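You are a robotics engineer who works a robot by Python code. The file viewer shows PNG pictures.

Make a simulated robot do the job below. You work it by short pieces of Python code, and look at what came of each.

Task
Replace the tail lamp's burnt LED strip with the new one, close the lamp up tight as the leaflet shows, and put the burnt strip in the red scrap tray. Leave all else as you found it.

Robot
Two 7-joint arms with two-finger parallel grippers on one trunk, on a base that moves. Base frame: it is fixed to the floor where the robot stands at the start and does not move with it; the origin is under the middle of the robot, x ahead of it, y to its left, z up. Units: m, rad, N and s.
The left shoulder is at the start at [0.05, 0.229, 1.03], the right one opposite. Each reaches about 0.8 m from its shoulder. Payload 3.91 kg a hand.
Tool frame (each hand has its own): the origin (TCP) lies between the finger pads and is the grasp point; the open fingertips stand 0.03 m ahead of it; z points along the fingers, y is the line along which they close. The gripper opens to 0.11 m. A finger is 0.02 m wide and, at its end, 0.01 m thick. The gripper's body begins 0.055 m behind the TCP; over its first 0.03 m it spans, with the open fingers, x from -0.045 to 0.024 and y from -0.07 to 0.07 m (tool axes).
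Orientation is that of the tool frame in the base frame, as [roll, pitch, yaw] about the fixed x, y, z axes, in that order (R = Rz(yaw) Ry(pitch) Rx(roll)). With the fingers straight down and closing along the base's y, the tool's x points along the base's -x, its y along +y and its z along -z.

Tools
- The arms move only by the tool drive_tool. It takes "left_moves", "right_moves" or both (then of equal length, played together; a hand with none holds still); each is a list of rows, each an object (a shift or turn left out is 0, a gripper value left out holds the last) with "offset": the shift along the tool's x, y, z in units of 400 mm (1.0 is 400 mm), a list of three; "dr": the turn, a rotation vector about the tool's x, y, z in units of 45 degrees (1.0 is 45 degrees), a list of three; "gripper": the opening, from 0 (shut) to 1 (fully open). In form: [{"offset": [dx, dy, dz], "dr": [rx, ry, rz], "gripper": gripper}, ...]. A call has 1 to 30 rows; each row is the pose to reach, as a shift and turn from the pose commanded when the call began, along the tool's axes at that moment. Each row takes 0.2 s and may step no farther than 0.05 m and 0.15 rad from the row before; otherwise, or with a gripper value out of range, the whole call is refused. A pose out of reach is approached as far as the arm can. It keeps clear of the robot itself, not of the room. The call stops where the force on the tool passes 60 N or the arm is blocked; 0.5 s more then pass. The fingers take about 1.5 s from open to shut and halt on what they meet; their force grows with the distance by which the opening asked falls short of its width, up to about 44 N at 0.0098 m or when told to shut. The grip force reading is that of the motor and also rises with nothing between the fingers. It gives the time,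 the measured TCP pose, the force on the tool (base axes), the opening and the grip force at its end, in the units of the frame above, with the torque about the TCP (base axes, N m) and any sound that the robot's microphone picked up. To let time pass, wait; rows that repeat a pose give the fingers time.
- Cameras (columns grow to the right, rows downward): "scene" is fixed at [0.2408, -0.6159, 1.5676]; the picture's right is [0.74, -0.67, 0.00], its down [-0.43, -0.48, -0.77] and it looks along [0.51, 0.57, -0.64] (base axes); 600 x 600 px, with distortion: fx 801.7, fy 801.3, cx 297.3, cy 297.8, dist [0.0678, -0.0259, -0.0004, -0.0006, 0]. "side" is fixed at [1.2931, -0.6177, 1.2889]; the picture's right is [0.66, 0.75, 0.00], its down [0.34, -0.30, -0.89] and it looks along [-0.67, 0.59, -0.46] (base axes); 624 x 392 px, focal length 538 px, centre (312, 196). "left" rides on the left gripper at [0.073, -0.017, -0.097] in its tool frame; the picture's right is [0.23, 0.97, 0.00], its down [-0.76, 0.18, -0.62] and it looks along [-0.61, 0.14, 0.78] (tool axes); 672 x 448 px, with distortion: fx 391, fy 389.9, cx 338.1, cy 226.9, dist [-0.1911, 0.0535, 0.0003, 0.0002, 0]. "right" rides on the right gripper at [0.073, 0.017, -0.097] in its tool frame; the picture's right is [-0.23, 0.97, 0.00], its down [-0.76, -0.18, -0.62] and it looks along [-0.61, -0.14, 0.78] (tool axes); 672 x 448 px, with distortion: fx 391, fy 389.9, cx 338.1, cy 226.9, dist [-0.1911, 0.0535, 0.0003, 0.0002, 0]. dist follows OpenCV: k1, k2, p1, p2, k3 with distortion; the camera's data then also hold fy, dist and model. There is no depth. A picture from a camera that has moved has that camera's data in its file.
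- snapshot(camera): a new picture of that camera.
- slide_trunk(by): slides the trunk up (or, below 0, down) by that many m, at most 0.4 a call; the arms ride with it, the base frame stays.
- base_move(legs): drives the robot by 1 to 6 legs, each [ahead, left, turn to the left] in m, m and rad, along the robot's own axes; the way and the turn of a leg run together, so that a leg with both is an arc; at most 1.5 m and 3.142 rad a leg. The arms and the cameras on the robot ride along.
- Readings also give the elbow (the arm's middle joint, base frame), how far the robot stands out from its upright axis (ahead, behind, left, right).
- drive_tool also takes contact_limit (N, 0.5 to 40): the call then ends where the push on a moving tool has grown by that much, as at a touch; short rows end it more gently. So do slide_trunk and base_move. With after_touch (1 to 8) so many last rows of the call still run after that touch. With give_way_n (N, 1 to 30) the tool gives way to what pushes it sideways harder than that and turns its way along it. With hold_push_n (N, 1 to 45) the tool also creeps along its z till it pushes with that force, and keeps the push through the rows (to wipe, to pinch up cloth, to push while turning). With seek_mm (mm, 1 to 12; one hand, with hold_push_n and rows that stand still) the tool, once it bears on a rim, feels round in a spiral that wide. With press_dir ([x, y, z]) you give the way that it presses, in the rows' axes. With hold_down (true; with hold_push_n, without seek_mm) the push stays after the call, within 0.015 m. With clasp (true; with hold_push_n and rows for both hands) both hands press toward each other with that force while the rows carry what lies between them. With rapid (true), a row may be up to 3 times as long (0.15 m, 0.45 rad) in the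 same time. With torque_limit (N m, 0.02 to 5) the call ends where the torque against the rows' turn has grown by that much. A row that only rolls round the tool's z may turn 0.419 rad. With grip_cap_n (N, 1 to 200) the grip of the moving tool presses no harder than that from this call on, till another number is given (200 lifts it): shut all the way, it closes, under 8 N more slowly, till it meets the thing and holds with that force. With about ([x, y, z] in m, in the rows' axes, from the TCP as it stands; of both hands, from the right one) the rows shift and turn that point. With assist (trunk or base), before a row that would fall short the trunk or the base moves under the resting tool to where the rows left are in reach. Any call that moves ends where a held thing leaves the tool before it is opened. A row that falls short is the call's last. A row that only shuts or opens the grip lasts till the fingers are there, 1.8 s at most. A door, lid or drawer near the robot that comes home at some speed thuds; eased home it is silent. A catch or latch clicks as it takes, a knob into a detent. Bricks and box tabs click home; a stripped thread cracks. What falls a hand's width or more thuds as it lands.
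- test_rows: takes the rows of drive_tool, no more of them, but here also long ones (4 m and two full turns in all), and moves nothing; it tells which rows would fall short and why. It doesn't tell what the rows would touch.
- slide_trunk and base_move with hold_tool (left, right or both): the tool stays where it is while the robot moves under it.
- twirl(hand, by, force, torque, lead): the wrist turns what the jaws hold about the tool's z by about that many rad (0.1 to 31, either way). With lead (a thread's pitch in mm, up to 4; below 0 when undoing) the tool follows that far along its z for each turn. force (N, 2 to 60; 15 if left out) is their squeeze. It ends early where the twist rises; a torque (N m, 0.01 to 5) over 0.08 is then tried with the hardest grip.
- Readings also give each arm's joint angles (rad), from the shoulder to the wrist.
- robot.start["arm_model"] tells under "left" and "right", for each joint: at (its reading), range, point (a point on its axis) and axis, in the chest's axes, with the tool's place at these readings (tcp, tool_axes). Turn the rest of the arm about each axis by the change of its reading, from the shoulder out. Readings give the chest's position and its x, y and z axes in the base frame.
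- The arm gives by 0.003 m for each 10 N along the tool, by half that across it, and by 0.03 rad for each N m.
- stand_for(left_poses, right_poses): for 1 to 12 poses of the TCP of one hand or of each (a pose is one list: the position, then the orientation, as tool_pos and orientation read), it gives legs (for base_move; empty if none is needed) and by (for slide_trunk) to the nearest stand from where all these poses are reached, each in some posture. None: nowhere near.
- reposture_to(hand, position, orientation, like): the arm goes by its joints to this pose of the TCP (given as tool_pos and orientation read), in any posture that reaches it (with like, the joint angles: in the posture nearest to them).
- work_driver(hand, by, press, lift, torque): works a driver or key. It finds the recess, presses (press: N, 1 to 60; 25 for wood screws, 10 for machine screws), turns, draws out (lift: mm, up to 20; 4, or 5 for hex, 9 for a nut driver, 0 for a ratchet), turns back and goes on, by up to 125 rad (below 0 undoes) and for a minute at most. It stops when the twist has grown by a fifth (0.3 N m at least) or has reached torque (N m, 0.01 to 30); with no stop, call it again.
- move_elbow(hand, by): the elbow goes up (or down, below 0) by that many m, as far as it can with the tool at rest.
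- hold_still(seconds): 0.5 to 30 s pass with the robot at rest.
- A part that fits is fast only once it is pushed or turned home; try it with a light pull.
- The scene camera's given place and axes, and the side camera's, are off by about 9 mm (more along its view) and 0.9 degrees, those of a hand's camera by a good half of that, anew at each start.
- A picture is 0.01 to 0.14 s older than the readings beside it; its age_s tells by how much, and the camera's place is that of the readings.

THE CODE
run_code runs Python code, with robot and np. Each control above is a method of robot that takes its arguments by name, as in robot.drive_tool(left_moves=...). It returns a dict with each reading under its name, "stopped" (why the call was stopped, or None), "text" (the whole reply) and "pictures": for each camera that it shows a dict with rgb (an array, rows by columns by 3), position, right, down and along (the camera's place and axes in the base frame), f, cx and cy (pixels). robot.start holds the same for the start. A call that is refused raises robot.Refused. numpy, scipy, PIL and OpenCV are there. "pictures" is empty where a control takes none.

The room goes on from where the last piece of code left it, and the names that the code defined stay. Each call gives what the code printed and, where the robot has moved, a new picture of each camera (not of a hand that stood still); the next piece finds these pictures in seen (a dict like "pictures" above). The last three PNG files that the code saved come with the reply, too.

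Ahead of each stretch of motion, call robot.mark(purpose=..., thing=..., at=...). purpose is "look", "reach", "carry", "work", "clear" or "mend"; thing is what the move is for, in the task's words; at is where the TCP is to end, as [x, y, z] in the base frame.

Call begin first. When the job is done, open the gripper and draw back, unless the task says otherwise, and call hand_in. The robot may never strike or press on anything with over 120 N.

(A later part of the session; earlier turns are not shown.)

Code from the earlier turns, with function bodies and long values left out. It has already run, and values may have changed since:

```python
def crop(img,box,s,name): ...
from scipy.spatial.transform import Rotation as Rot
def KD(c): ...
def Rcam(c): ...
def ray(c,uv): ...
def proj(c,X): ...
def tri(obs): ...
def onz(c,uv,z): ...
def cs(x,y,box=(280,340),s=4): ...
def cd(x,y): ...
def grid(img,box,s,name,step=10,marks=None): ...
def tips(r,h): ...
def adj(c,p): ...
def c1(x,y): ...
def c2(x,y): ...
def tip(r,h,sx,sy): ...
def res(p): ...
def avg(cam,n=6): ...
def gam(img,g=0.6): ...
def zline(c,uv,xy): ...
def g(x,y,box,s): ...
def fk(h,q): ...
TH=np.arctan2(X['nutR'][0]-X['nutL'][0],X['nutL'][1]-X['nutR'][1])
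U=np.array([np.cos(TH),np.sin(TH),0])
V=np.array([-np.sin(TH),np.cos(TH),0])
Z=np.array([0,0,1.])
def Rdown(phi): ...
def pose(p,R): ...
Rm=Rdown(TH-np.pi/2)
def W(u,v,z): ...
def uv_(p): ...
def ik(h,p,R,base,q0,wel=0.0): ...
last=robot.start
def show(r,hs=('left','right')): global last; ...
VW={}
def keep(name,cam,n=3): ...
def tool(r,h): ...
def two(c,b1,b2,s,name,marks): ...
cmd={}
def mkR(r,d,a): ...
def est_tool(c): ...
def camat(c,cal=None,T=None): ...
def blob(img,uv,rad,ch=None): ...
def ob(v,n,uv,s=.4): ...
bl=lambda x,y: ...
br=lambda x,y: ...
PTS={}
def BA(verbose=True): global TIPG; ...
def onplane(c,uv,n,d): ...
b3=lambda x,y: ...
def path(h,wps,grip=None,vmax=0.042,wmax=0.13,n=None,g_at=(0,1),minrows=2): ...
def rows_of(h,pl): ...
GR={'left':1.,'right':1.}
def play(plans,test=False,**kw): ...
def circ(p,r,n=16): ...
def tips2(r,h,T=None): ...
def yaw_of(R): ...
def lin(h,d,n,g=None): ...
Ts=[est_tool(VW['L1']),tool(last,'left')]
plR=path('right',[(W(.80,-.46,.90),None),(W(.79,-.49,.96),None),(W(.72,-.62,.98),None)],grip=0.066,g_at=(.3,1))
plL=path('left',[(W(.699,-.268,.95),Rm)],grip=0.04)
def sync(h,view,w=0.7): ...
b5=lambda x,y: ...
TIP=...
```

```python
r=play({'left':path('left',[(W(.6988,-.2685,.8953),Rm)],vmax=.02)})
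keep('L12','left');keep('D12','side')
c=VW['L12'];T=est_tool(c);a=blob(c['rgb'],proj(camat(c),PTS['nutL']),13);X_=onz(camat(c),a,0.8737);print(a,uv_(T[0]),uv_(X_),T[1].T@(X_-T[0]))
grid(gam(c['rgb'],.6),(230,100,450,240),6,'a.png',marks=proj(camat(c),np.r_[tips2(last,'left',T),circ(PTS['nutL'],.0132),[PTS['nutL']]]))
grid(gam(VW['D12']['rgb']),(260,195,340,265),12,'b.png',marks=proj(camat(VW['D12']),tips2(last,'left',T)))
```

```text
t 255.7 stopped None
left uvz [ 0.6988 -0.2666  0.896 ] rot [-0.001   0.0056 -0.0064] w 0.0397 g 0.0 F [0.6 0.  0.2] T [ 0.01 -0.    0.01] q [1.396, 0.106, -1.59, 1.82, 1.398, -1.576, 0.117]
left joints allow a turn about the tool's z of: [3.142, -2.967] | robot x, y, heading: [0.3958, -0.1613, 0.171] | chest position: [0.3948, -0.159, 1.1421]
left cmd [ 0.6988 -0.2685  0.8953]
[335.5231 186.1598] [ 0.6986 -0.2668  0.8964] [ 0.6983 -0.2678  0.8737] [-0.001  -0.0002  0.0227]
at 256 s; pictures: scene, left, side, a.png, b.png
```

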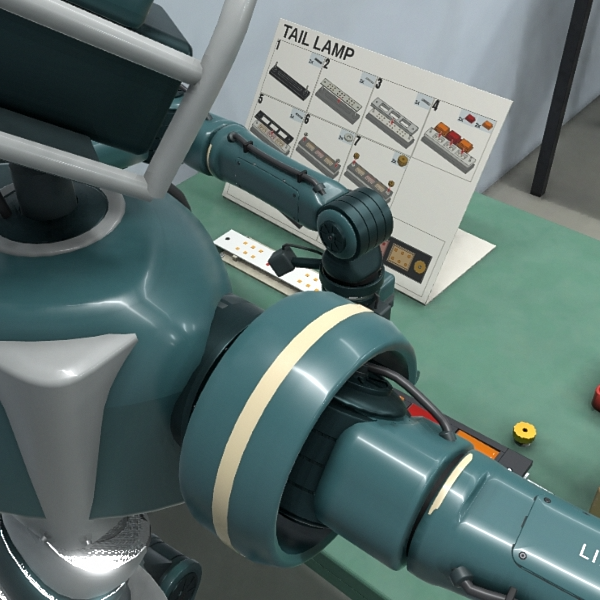

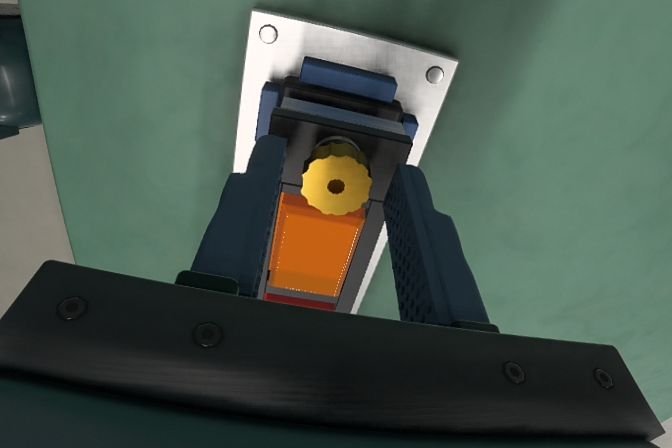

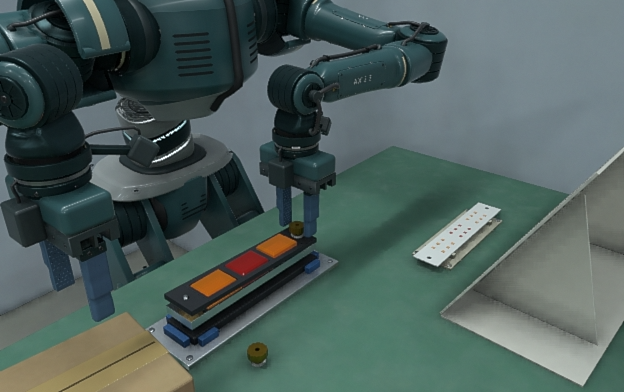

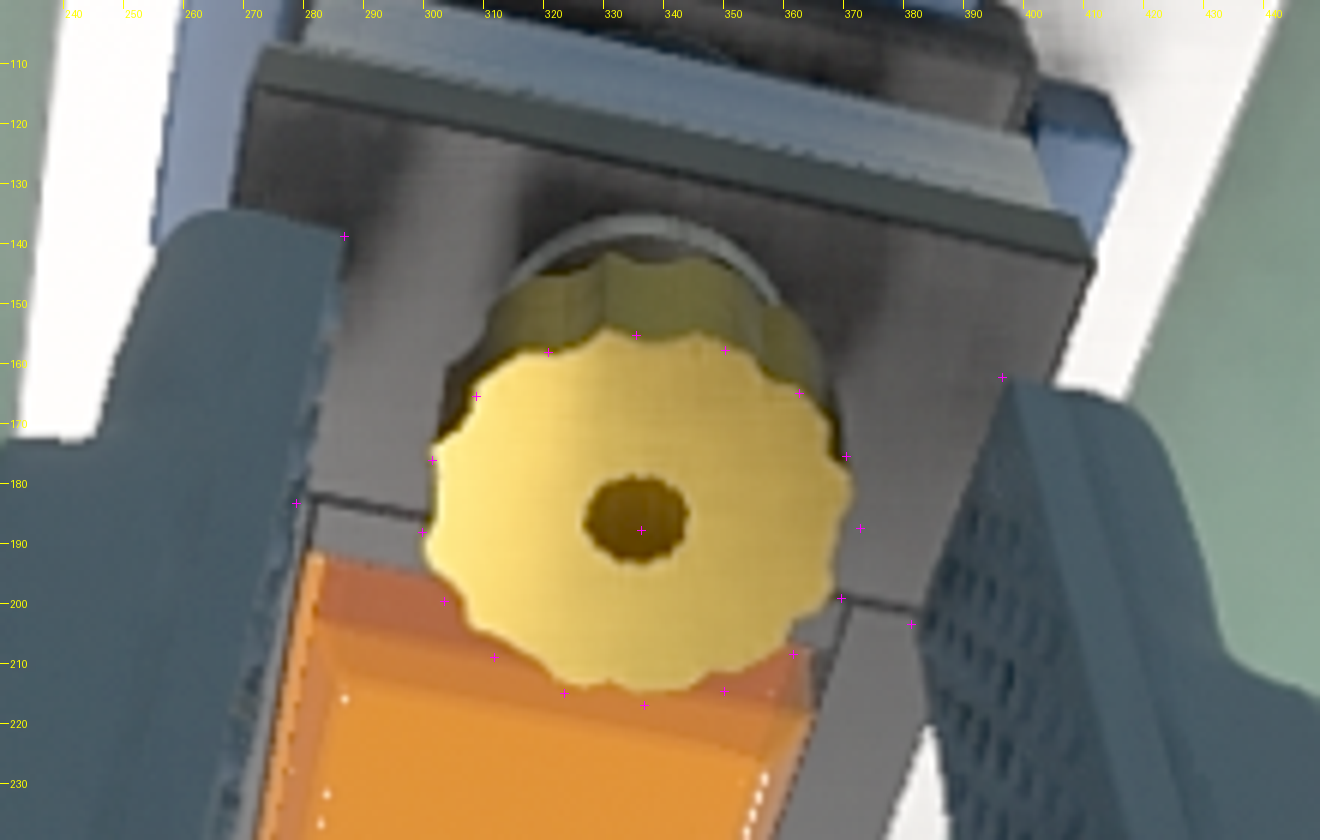

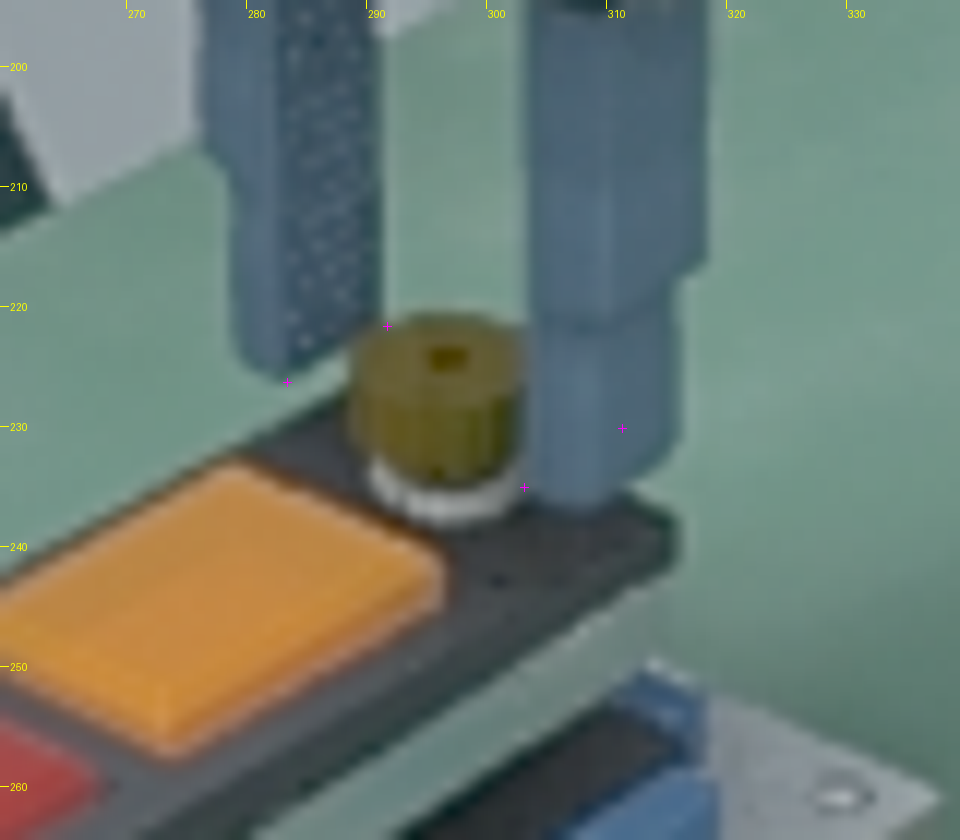

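```python
robot.mark(purpose='work',thing="tail lamp's left thumb nut",at=list(map(float,W(.6988,-.2685,.900))))
r=play({'left':lin('left',-0.001*V-0.0008*Z,1)})
r=robot.twirl(hand='left',by=-31,force=20,torque=1.0,lead=-1.0);show(r,('left',))
keep('L13','left');keep('D13','side')
c=VW['L13'];T=est_tool(c);a=blob(c['rgb'],(335.5,185),13);print(a,uv_(T[0]),T[1][:,2],uv_(zline(camat(c),a,PTS['nutL'][:2])))
grid(gam(VW['D13']['rgb']),(140,195,345,370),6,'c.png')
```

```text
t 256.2 stopped None
left uvz [ 0.6989 -0.2687  0.896 ] rot [-0.002   0.0056 -0.0044] w 0.0397 g 0.0 F [ 1.   0.5 -0.5] T [ 0.01  0.02 -0.03] q [1.395, 0.101, -1.592, 1.817, 1.395, -1.574, 0.117]
left joints allow a turn about the tool's z of: [3.142, -2.967] | robot x, y, heading: [0.3958, -0.1613, 0.171] | chest position: [0.3948, -0.1591, 1.1421]
left cmd [ 0.6988 -0.2695  0.8945]
t 329.6 stopped None
left uvz [ 0.6973 -0.2675  0.8963] rot [-0.0159  0.0014  2.6208] w 0.0374 g 0.1 F [-0.9  0.2 -0.6] T [0.01 0.01 0.  ] q [0.955, 0.021, -1.187, 1.836, 0.995, -2.018, 2.581]
robot x, y, heading: [0.3958, -0.1613, 0.171] | chest position: [0.3954, -0.1592, 1.1397] | fingers rolled: -18.326 | strokes: 7
[336.162  187.1642] [ 0.6981 -0.2676  0.8968] [ 0.0111 -0.0017 -0.9999] [ 0.6983 -0.2683  0.8773]
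at 330 s; pictures: scene, left, side, c.png
```

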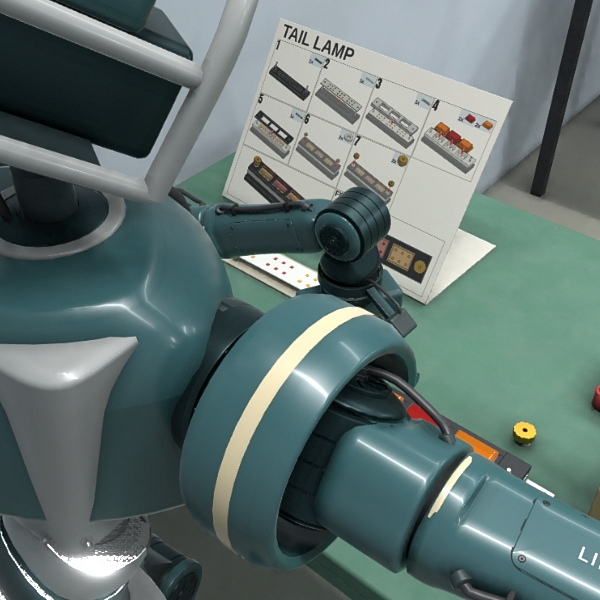

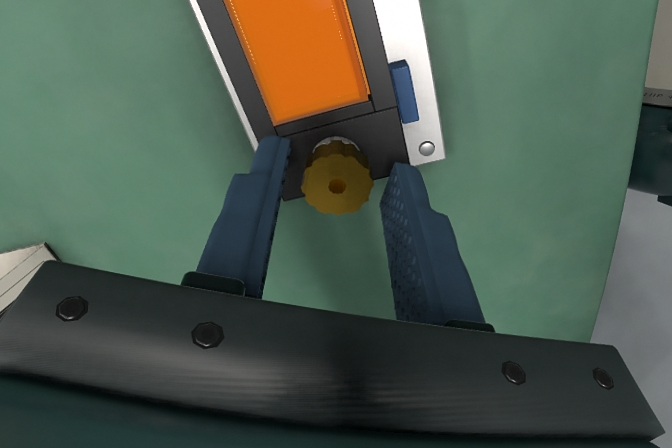

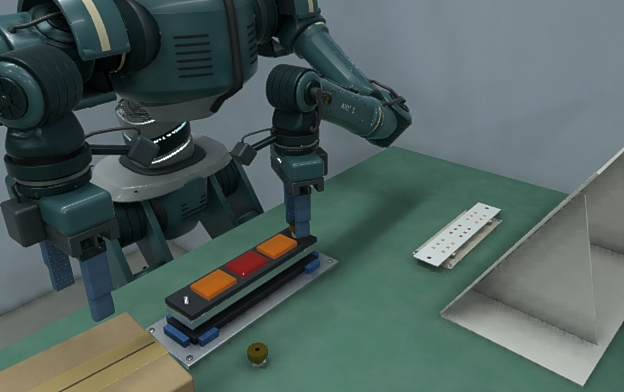

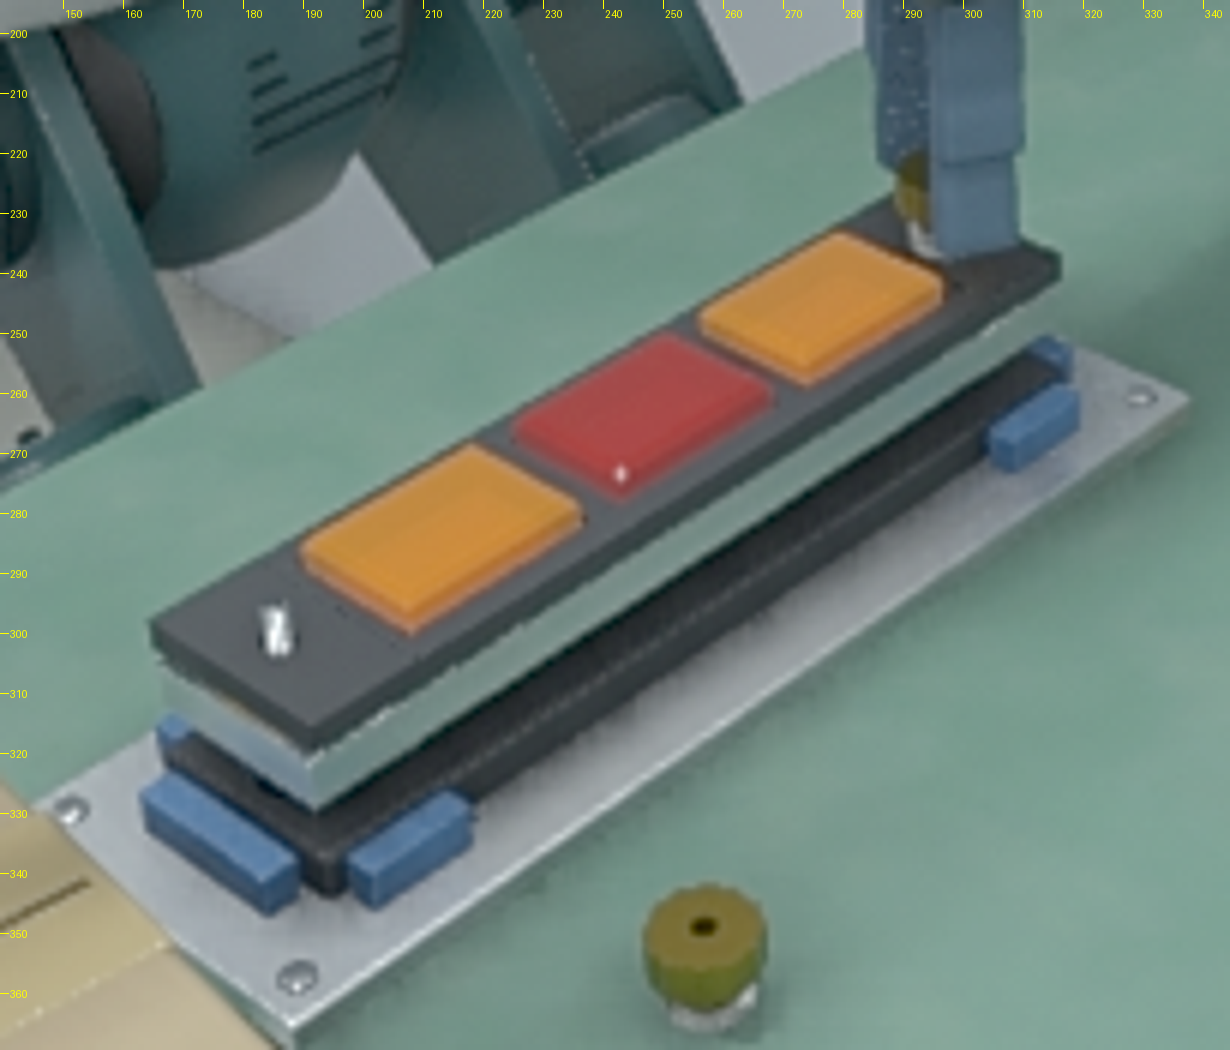

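```python
print(last['left_elbow'])
r=robot.move_elbow(hand='left',by=0.13);show(r,('left',));print(r['left_elbow'])
keep('L14','left');c=VW['L14'];T=est_tool(c);a=blob(c['rgb'],(336,187),13);print(a,uv_(T[0]),T[1][:,2],uv_(zline(camat(c),a,PTS['nutL'][:2])),T[1].T@(onz(camat(c),a,0.8766)-T[0]))
```

```text
[0.6611, 0.1071, 0.9681]
t 330.9 stopped None
left uvz [ 0.6969 -0.2679  0.8962] rot [-0.0166 -0.0012  2.6208] w 0.0374 g 0.0 F [-0.1 -0.1 -0.4] T [ 0.    0.02 -0.03] q [1.426, 0.105, -1.602, 1.836, 1.407, -1.562, 2.763]
robot x, y, heading: [0.3958, -0.1614, 0.171] | chest position: [0.3949, -0.1579, 1.1376]
[0.7047, 0.1422, 1.0902]
[336.1189 187.9111] [ 0.6964 -0.2675  0.8977] [ 0.0118 -0.0001 -0.9999] [ 0.6967 -0.2678  0.878 ] [-0.0007 -0.      0.0211]
at 331 s; pictures: scene, side
```

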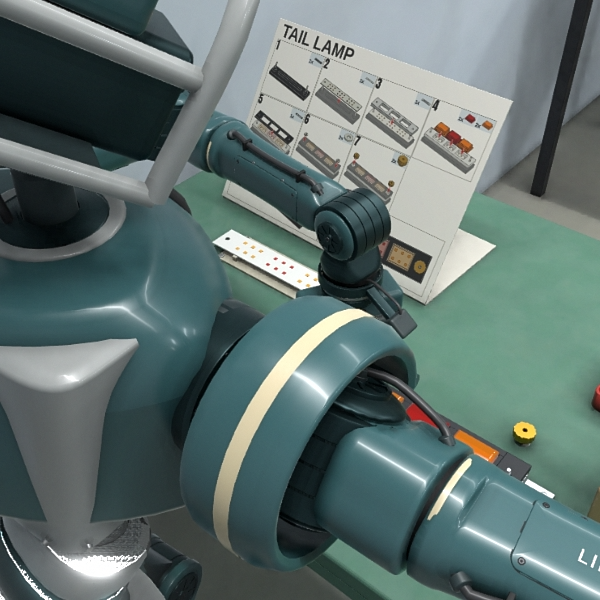

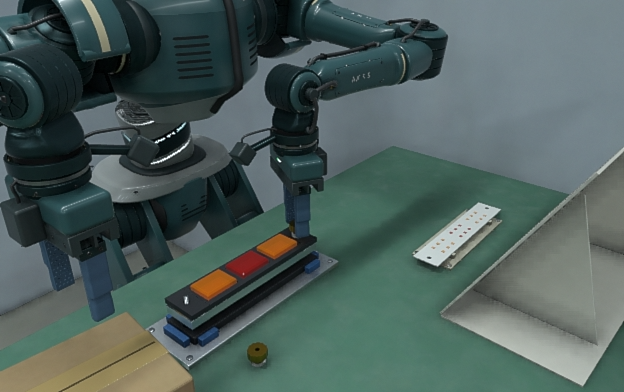

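```python
cmd['left']=(W(.6972,-.2676,.8969),T[1]);GR['left']=.0374/.11
r=play({'left':path('left',[(W(.6986,-.2683,.8978),Rdown(yaw_of(T[1])))],minrows=1)})
r=robot.twirl(hand='left',by=-14.5,force=15,lead=-1.0);show(r,('left',));print(r['left_elbow'])
keep('L15','left');keep('D15','side')
c=VW['L15'];T=est_tool(c);a=blob(c['rgb'],(335.5,185),13);print(a,uv_(T[0]),T[1][:,2],uv_(zline(camat(c),a,PTS['nutL'][:2])))
grid(gam(VW['D15']['rgb']),(260,195,340,265),12,'b.png')
grid(gam(c['rgb'],.6),(230,100,450,240),6,'a.png')
```

```text
t 331.3 stopped None
left uvz [ 0.7005 -0.2667  0.8982] rot [-0.004   0.0039  2.6228] w 0.0374 g 0.1 F [0.3 0.6 1.2] T [ 0.01 -0.03 -0.01] q [1.424, 0.105, -1.593, 1.824, 1.419, -1.567, 2.749]
left joints allow a turn about the tool's z of: [5.76, -0.175] | robot x, y, heading: [0.3958, -0.1613, 0.171] | chest position: [0.395, -0.1578, 1.1377]
left cmd [ 0.6986 -0.2683  0.8978]
t 373.3 stopped it has come off its thread and is still held
left uvz [ 0.7    -0.2678  0.9048] rot [-0.0012 -0.001   2.4578] w 0.0237 g 12.4 F [0.2 0.4 0.1] T [0.02 0.02 0.  ] q [1.204, 0.08, -1.379, 1.824, 1.248, -1.81, 2.532]
robot x, y, heading: [0.3958, -0.1613, 0.171] | chest position: [0.395, -0.1579, 1.1379] | fingers rolled: -9.25 | strokes: 4 | stopped: it has come off its thread and is still held
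[0.6907, 0.1301, 1.0294]
[336.5757 188.0393] [ 0.6992 -0.2682  0.9045] [ 0.0001  0.0022 -1.    ] [ 0.699  -0.2686  0.8853]
at 373 s; pictures: scene, left, side, b.png, a.png
```

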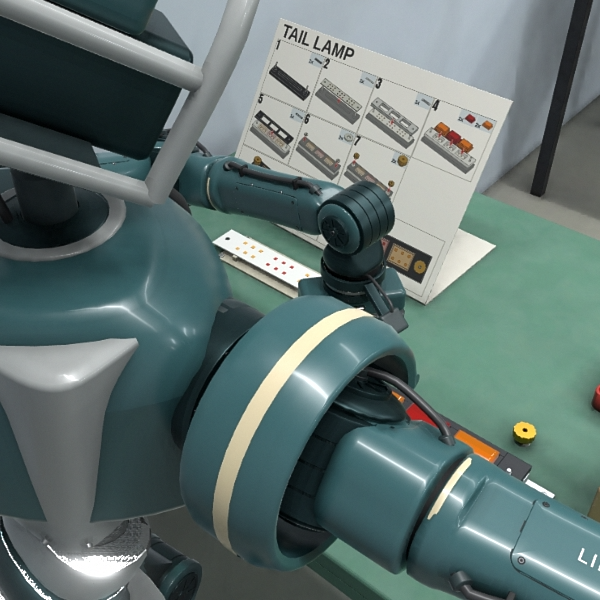

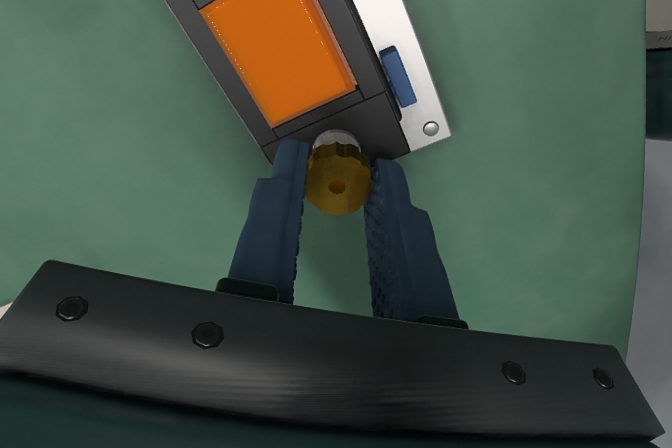

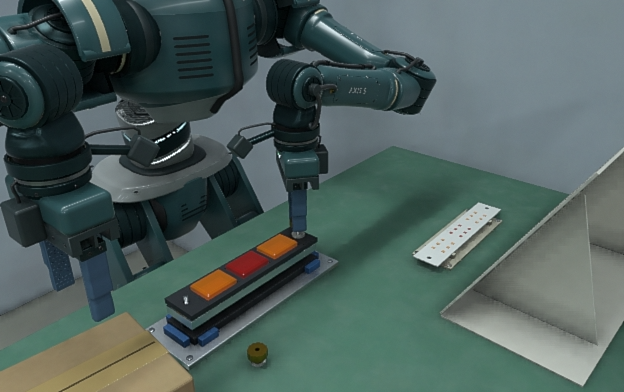

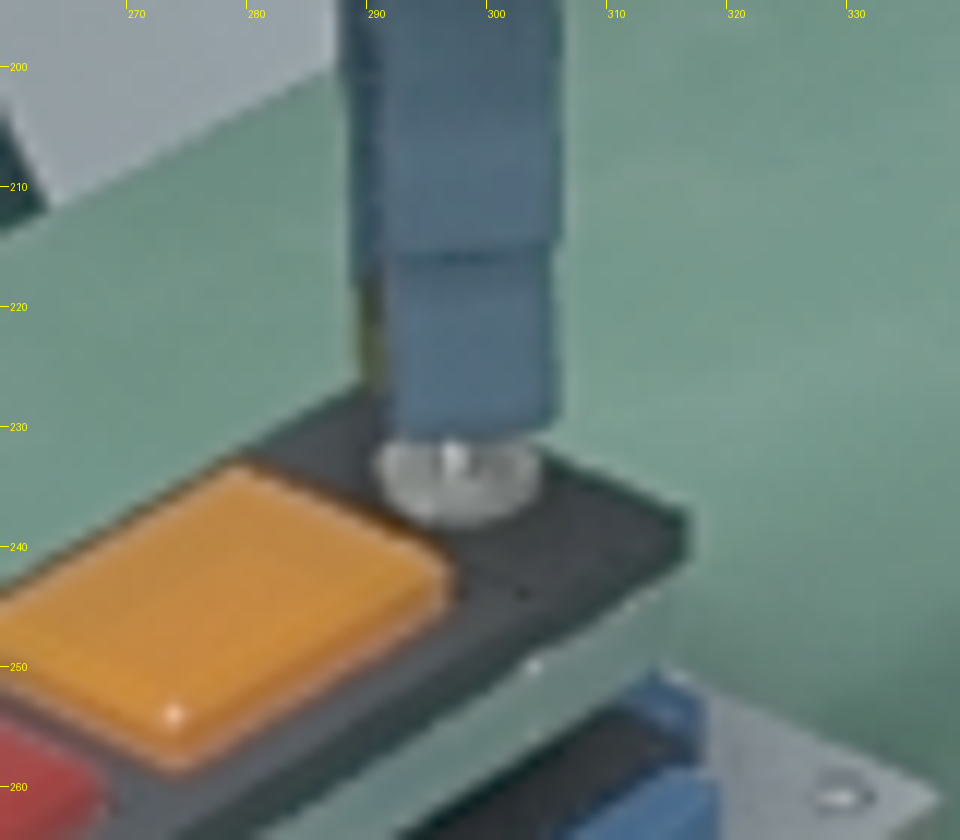

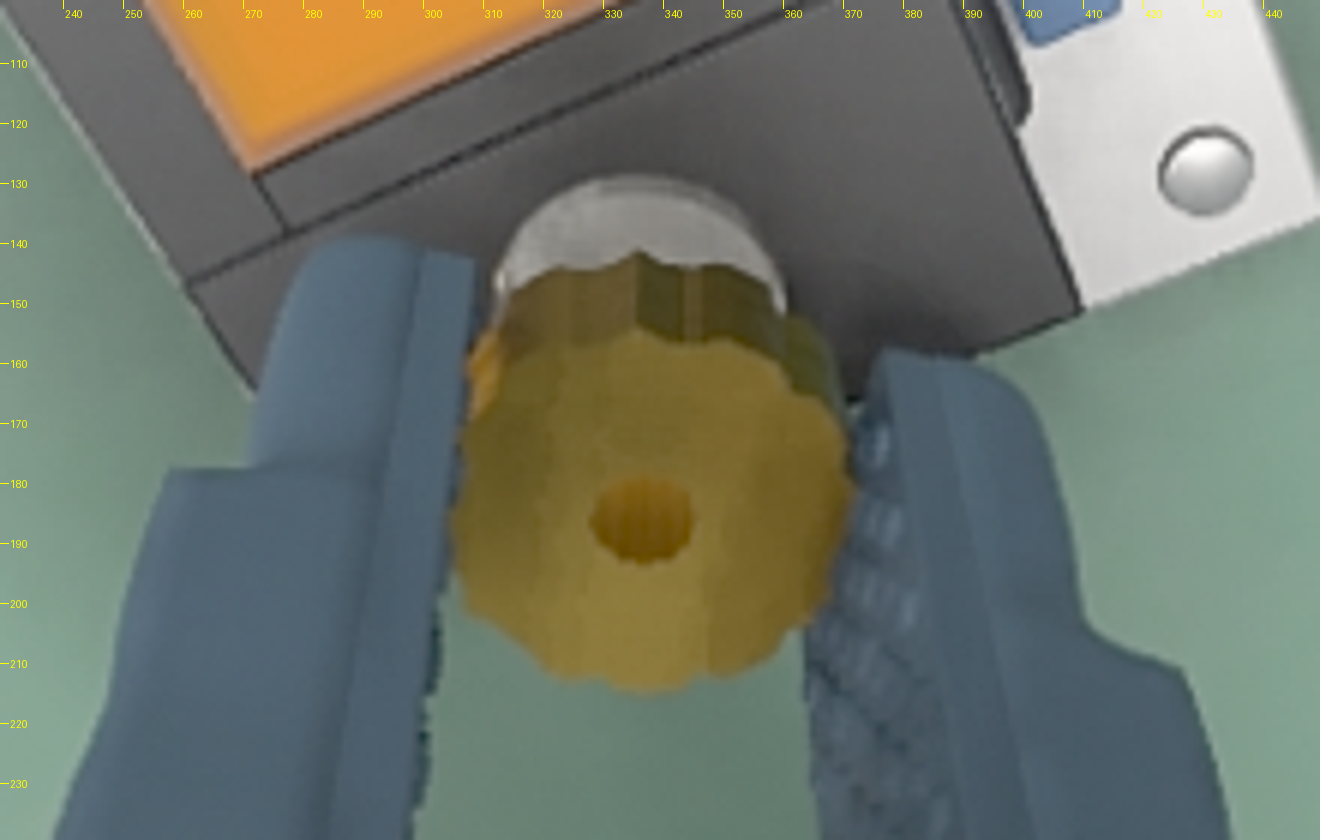

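```python
cmd['left']=(T[0],Rdown(yaw_of(T[1])));GR['left']=0.0
robot.mark(purpose='carry',thing="tail lamp's left thumb nut",at=list(map(float,W(.80,-.27,.836))))
y0=TH-np.pi/2
pl=path('left',[(W(.702,-.2685,.922),Rdown(y0+2.2)),(W(.775,-.27,.915),Rdown(y0+0.9)),(W(.80,-.27,.875),Rdown(y0+0.15)),(W(.80,-.27,.843),Rm)],vmax=.02,wmax=.14)
print(len(pl))
r=play({'left':pl})
r=play({'left':lin('left',-0.012*Z,7)},contact_limit=2.5)
```

```text
21
t 377.8 stopped None
left uvz [ 0.8006 -0.2701  0.842 ] rot [ 0.002   0.0016 -0.0014] w 0.0231 g 41.5 F [0.8 0.5 0.3] T [-0.   -0.02 -0.03] q [1.332, 0.051, -1.616, 1.401, 1.342, -1.477, -0.229]
left joints allow a turn about the tool's z of: [2.793, -3.316] | robot x, y, heading: [0.3958, -0.1613, 0.171] | chest position: [0.396, -0.1589, 1.1395]
left cmd [ 0.8   -0.27   0.843]
STOPPED: cmd from reading
t 379.5 stopped stopped in row 6 (left hand): the force on the tool changed by as much as was asked; the commanded pose now lies on the row's line, as far along as the tool got
left uvz [ 0.7997 -0.27    0.8363] rot [ 0.     -0.0016  0.0016] w 0.0231 g 42.2 F [0.2 0.7 0.1] T [-0.01  0.   -0.01] q [1.321, 0.049, -1.621, 1.395, 1.333, -1.468, -0.23]
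left joints allow a turn about the tool's z of: [2.793, -3.316] | robot x, y, heading: [0.3958, -0.1613, 0.171] | chest position: [0.3959, -0.1588, 1.1395] | stopped in row 6 (left hand): the force on the tool changed by as much as was asked; the commanded pose now lies on the row's line, as far along as the tool got
left cmd [ 0.7997 -0.27    0.8363]
at 380 s; pictures: scene, left, side
```

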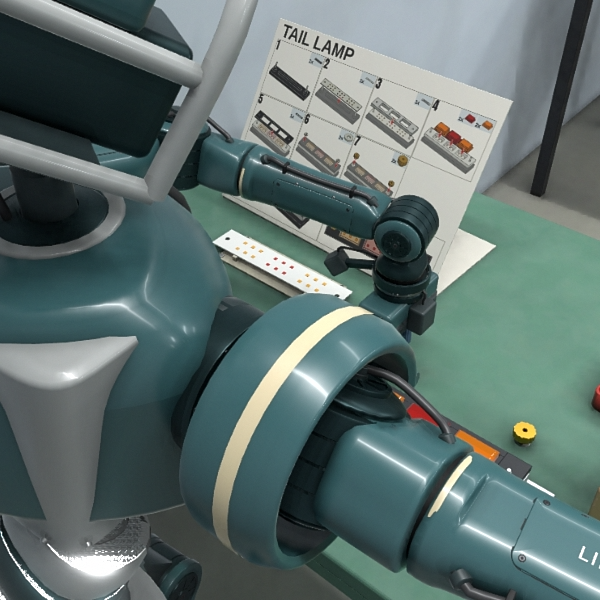

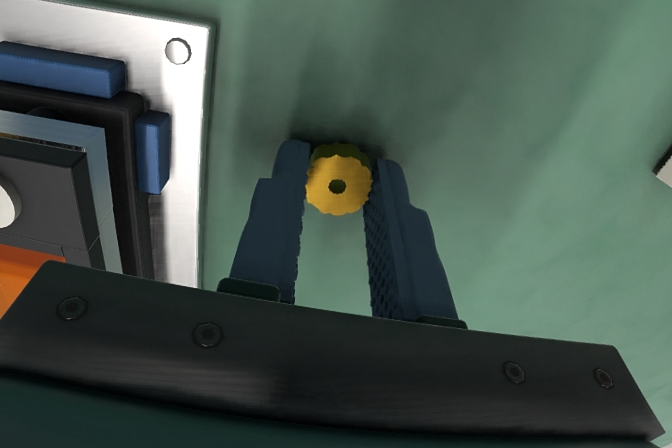

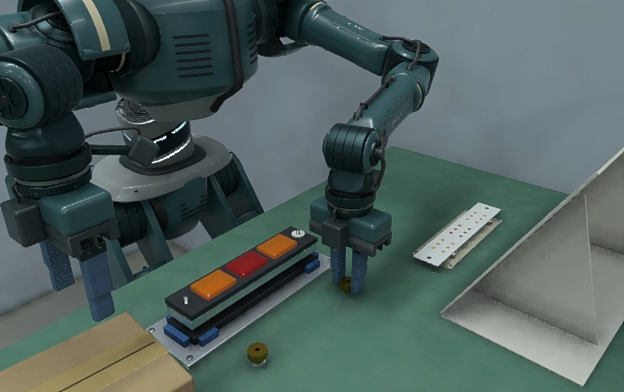

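```python
cmd['left']=(W(.80,-.27,.8363),Rm.copy());nutL_put=cmd['left']
keep('L16','left');keep('D16','side')
grid(gam(VW['L16']['rgb'],.5),(0,20,230,290),4,'a.png',step=20)
grid(gam(VW['D16']['rgb']),(140,205,345,370),6,'c.png')
def trial(d):
    a={h+'_moves':rows_of(h,[(p,R,None) for p,R in L]) for h,L in d.items()}
    print(robot.test_rows(**a)['text']);print('--')
for vg in(-0.027,-0.06):
    trial({'left':[(W(.80,-.27,.93),Rm),(W(.70,0.14,.93),Rm),(W(.70,0.14,.93),Rm),(W(.70,0.14,.93),Rm),(W(.70,0.14,.93),Rm)],
       'right':[(W(.72,-.62,.98),Rm),(W(.72,-.62,.98),Rm),(W(.94,-.64,.835),Rm),(W(.8595,vg,.92),Rm),(W(.8595,vg,.837),Rm)]})
```

```text
right hand would fall short: row 4, 5 (row 4: joint 2 at its end (1 is at the shoulder); short by 0.021 m and 0.0 rad; no clear posture reaches the last pose from here; it does with the base 0.1 m ahead and 0.0 to the left and the trunk moved by -0.3; with assist the robot looks for a place from which the rows are in reach)
--
every row is in reach
--
at 380 s; pictures: scene, side, a.png, c.png
```

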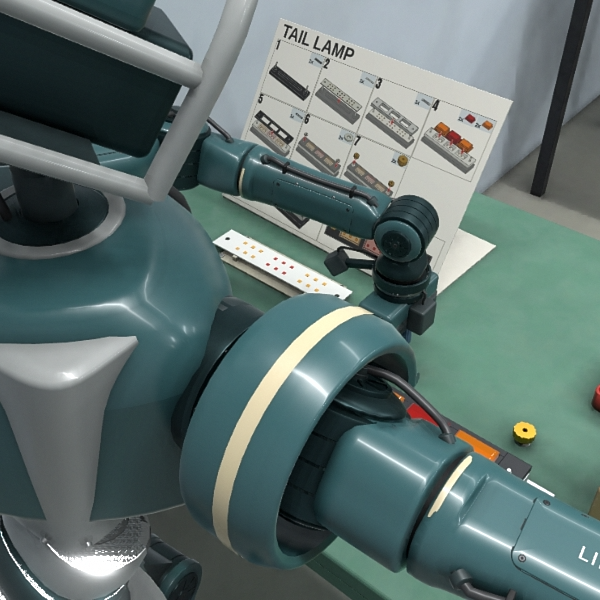

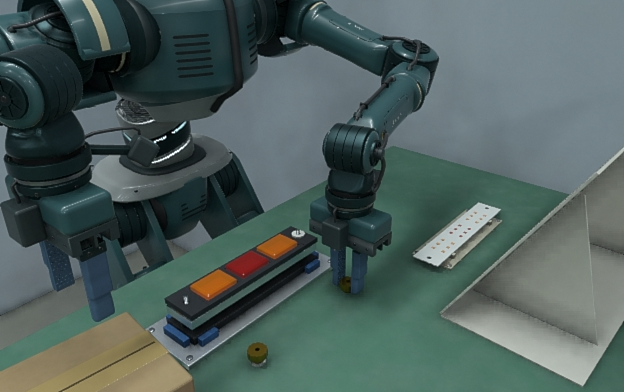

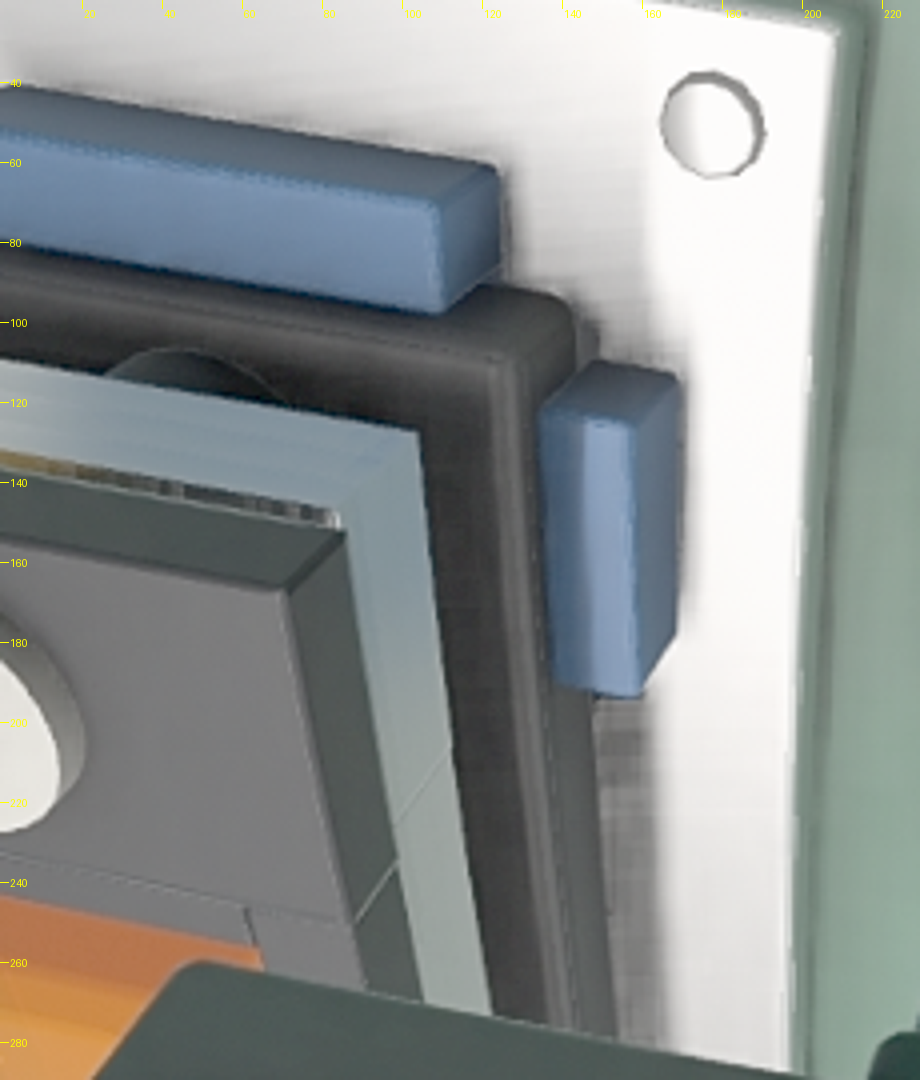

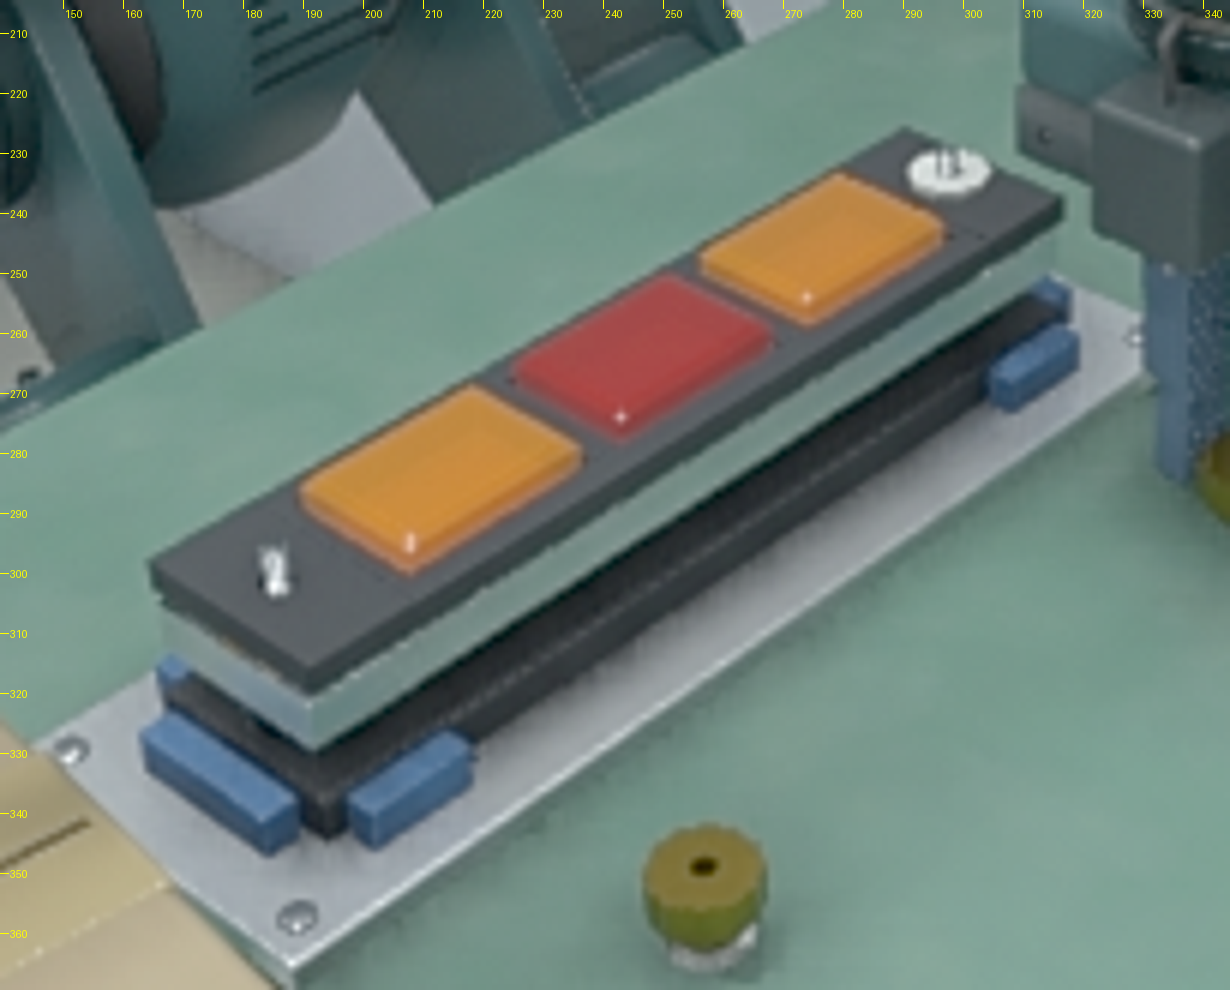

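```python
c=camat(VW['L16']);f4=lambda x,y:cs(x,y,(0,20),4)
for n,uv,z in[('bez top',(287,592),.855),('bez bot',(345,532),.848),('refl top',(338,515),.846),('refl bot',(418,432),.834),('refl bot edge',(492,1010),.834),('bez top edge',(366,985),.855),('screw',(713,124),.8075)]: print(n,uv_(onz(c,f4(*uv),z)))
c=camat(VW['L12']);f6=lambda x,y:cs(x,y,(230,100),6)
for n,uv,z in[('bez top near',(253,86),.855),('bez top far',(1098,263),.855),('bez bot near',(263,43),.848),('bez bot far',(1078,218),.848),('refl bot far',(1022,133),.834)]: print(n,uv_(onz(c,f6(*uv),z)))
c=camat(VW['L11'])
for n,uv,z in[('bez top near',(236,157),.855),('bez top far',(778,282),.855),('refl bot near',(268,111),.834),('refl bot far',(735,217),.834)]: print(n,uv_(onz(c,b5(*uv),z)))
grid(gam(VW['L12']['rgb'],.5),(250,70,430,150),7,'a.png')
```

```text
bez top [ 0.7282 -0.2549  0.855 ]
bez bot [ 0.7285 -0.2544  0.848 ]
refl top [ 0.7269 -0.2545  0.846 ]
refl bot [ 0.7267 -0.254   0.834 ]
refl bot edge [ 0.726  -0.3147  0.834 ]
bez top edge [ 0.7277 -0.29    0.855 ]
screw [ 0.7395 -0.2364  0.8075]
bez top near [ 0.6705 -0.2536  0.855 ]
bez top far [ 0.7255 -0.2532  0.855 ]
bez bot near [ 0.6701 -0.2535  0.848 ]
bez bot far [ 0.7253 -0.2534  0.848 ]
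refl bot far [ 0.7232 -0.2537  0.834 ]
bez top near [ 0.6711 -0.2542  0.855 ]
bez top far [ 0.7259 -0.2541  0.855 ]
refl bot near [ 0.6723 -0.2549  0.834 ]
refl bot far [ 0.7239 -0.2546  0.834 ]
at 380 s; pictures: a.png
```

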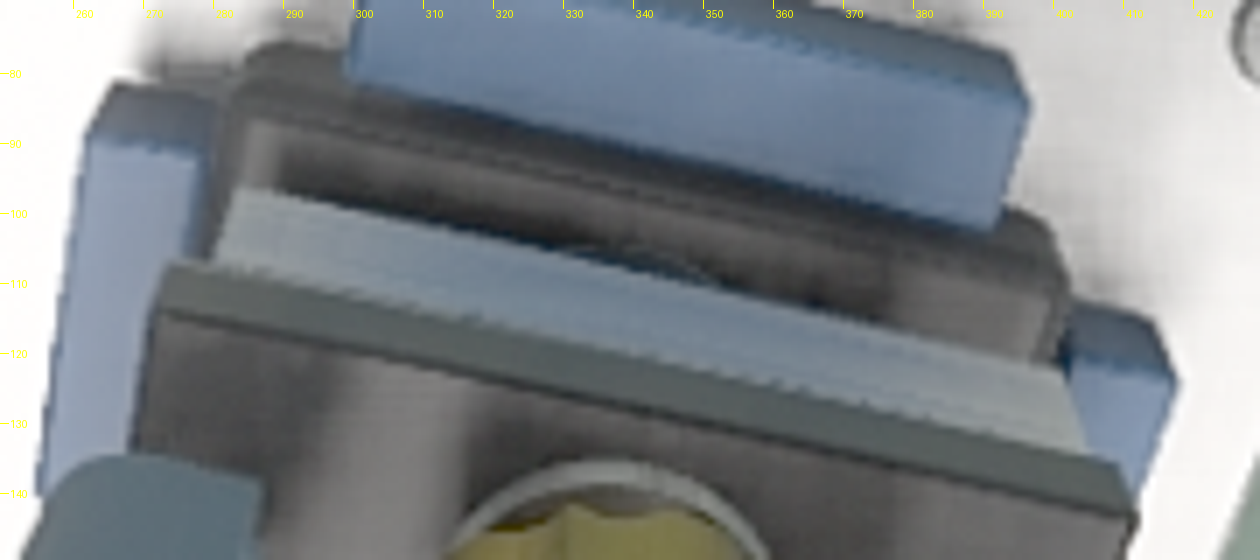

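```python
Rl=Rdown(TH-0.0048-np.pi/2)
robot.mark(purpose='clear',thing="tail lamp's left thumb nut",at=list(map(float,W(.80,-.27,.89))))
r=play({'left':[(cmd['left'][0],Rm,0.04/0.11)]})
keep('L17','left')
robot.mark(purpose='reach',thing="tail lamp's bezel",at=list(map(float,W(.6988,-.376,.879))))
pl=path('left',[(W(.798,-.272,.885),None),(W(.765,-.31,.922),None),(W(.705,-.37,.922),Rl),(W(.6988,-.376,.905),Rl),(W(.6988,-.376,.879),Rl)],grip=0.074,g_at=(.15,.55),vmax=.028)
print(len(pl));r=play({'left':pl})
keep('L18','left');keep('D18','side');keep('S18','scene')
c=VW['L18'];T=est_tool(c);print(uv_(T[0]))
grid(gam(VW['D18']['rgb']),(200,225,300,315),10,'b.png',marks=proj(camat(VW['D18']),tips2(last,'left',T)))
grid(gam(c['rgb'],.6),(180,0,500,320),4,'a.png',step=20)
```

```text
t 380.1 stopped None
left uvz [ 0.7997 -0.27    0.8363] rot [ 0.     -0.0016  0.0016] w 0.0401 g 0.1 F [-0.3  0.5 -0.7] T [ 0.03 -0.01  0.01] q [1.321, 0.049, -1.621, 1.393, 1.333, -1.468, -0.23]
left joints allow a turn about the tool's z of: [2.793, -3.316] | robot x, y, heading: [0.3958, -0.1613, 0.171] | chest position: [0.3959, -0.1588, 1.1395]
left cmd [ 0.8    -0.27    0.8363]
11
t 382.7 stopped None
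left uvz [ 0.6982 -0.3771  0.8802] rot [ 0.005  -0.0006 -0.0054] w 0.0743 g 0.1 F [-0.1  0.2  0.1] T [ 0.01 -0.    0.  ] q [1.347, -0.257, -1.602, 1.407, 1.353, -1.567, 0.066]
left joints allow a turn about the tool's z of: [2.967, -3.142] | robot x, y, heading: [0.3958, -0.1613, 0.171] | chest position: [0.3955, -0.1592, 1.1427]
left cmd [ 0.6988 -0.376   0.879 ]
[ 0.6986 -0.3776  0.8806]
at 383 s; pictures: scene, left, side, b.png, a.png
```

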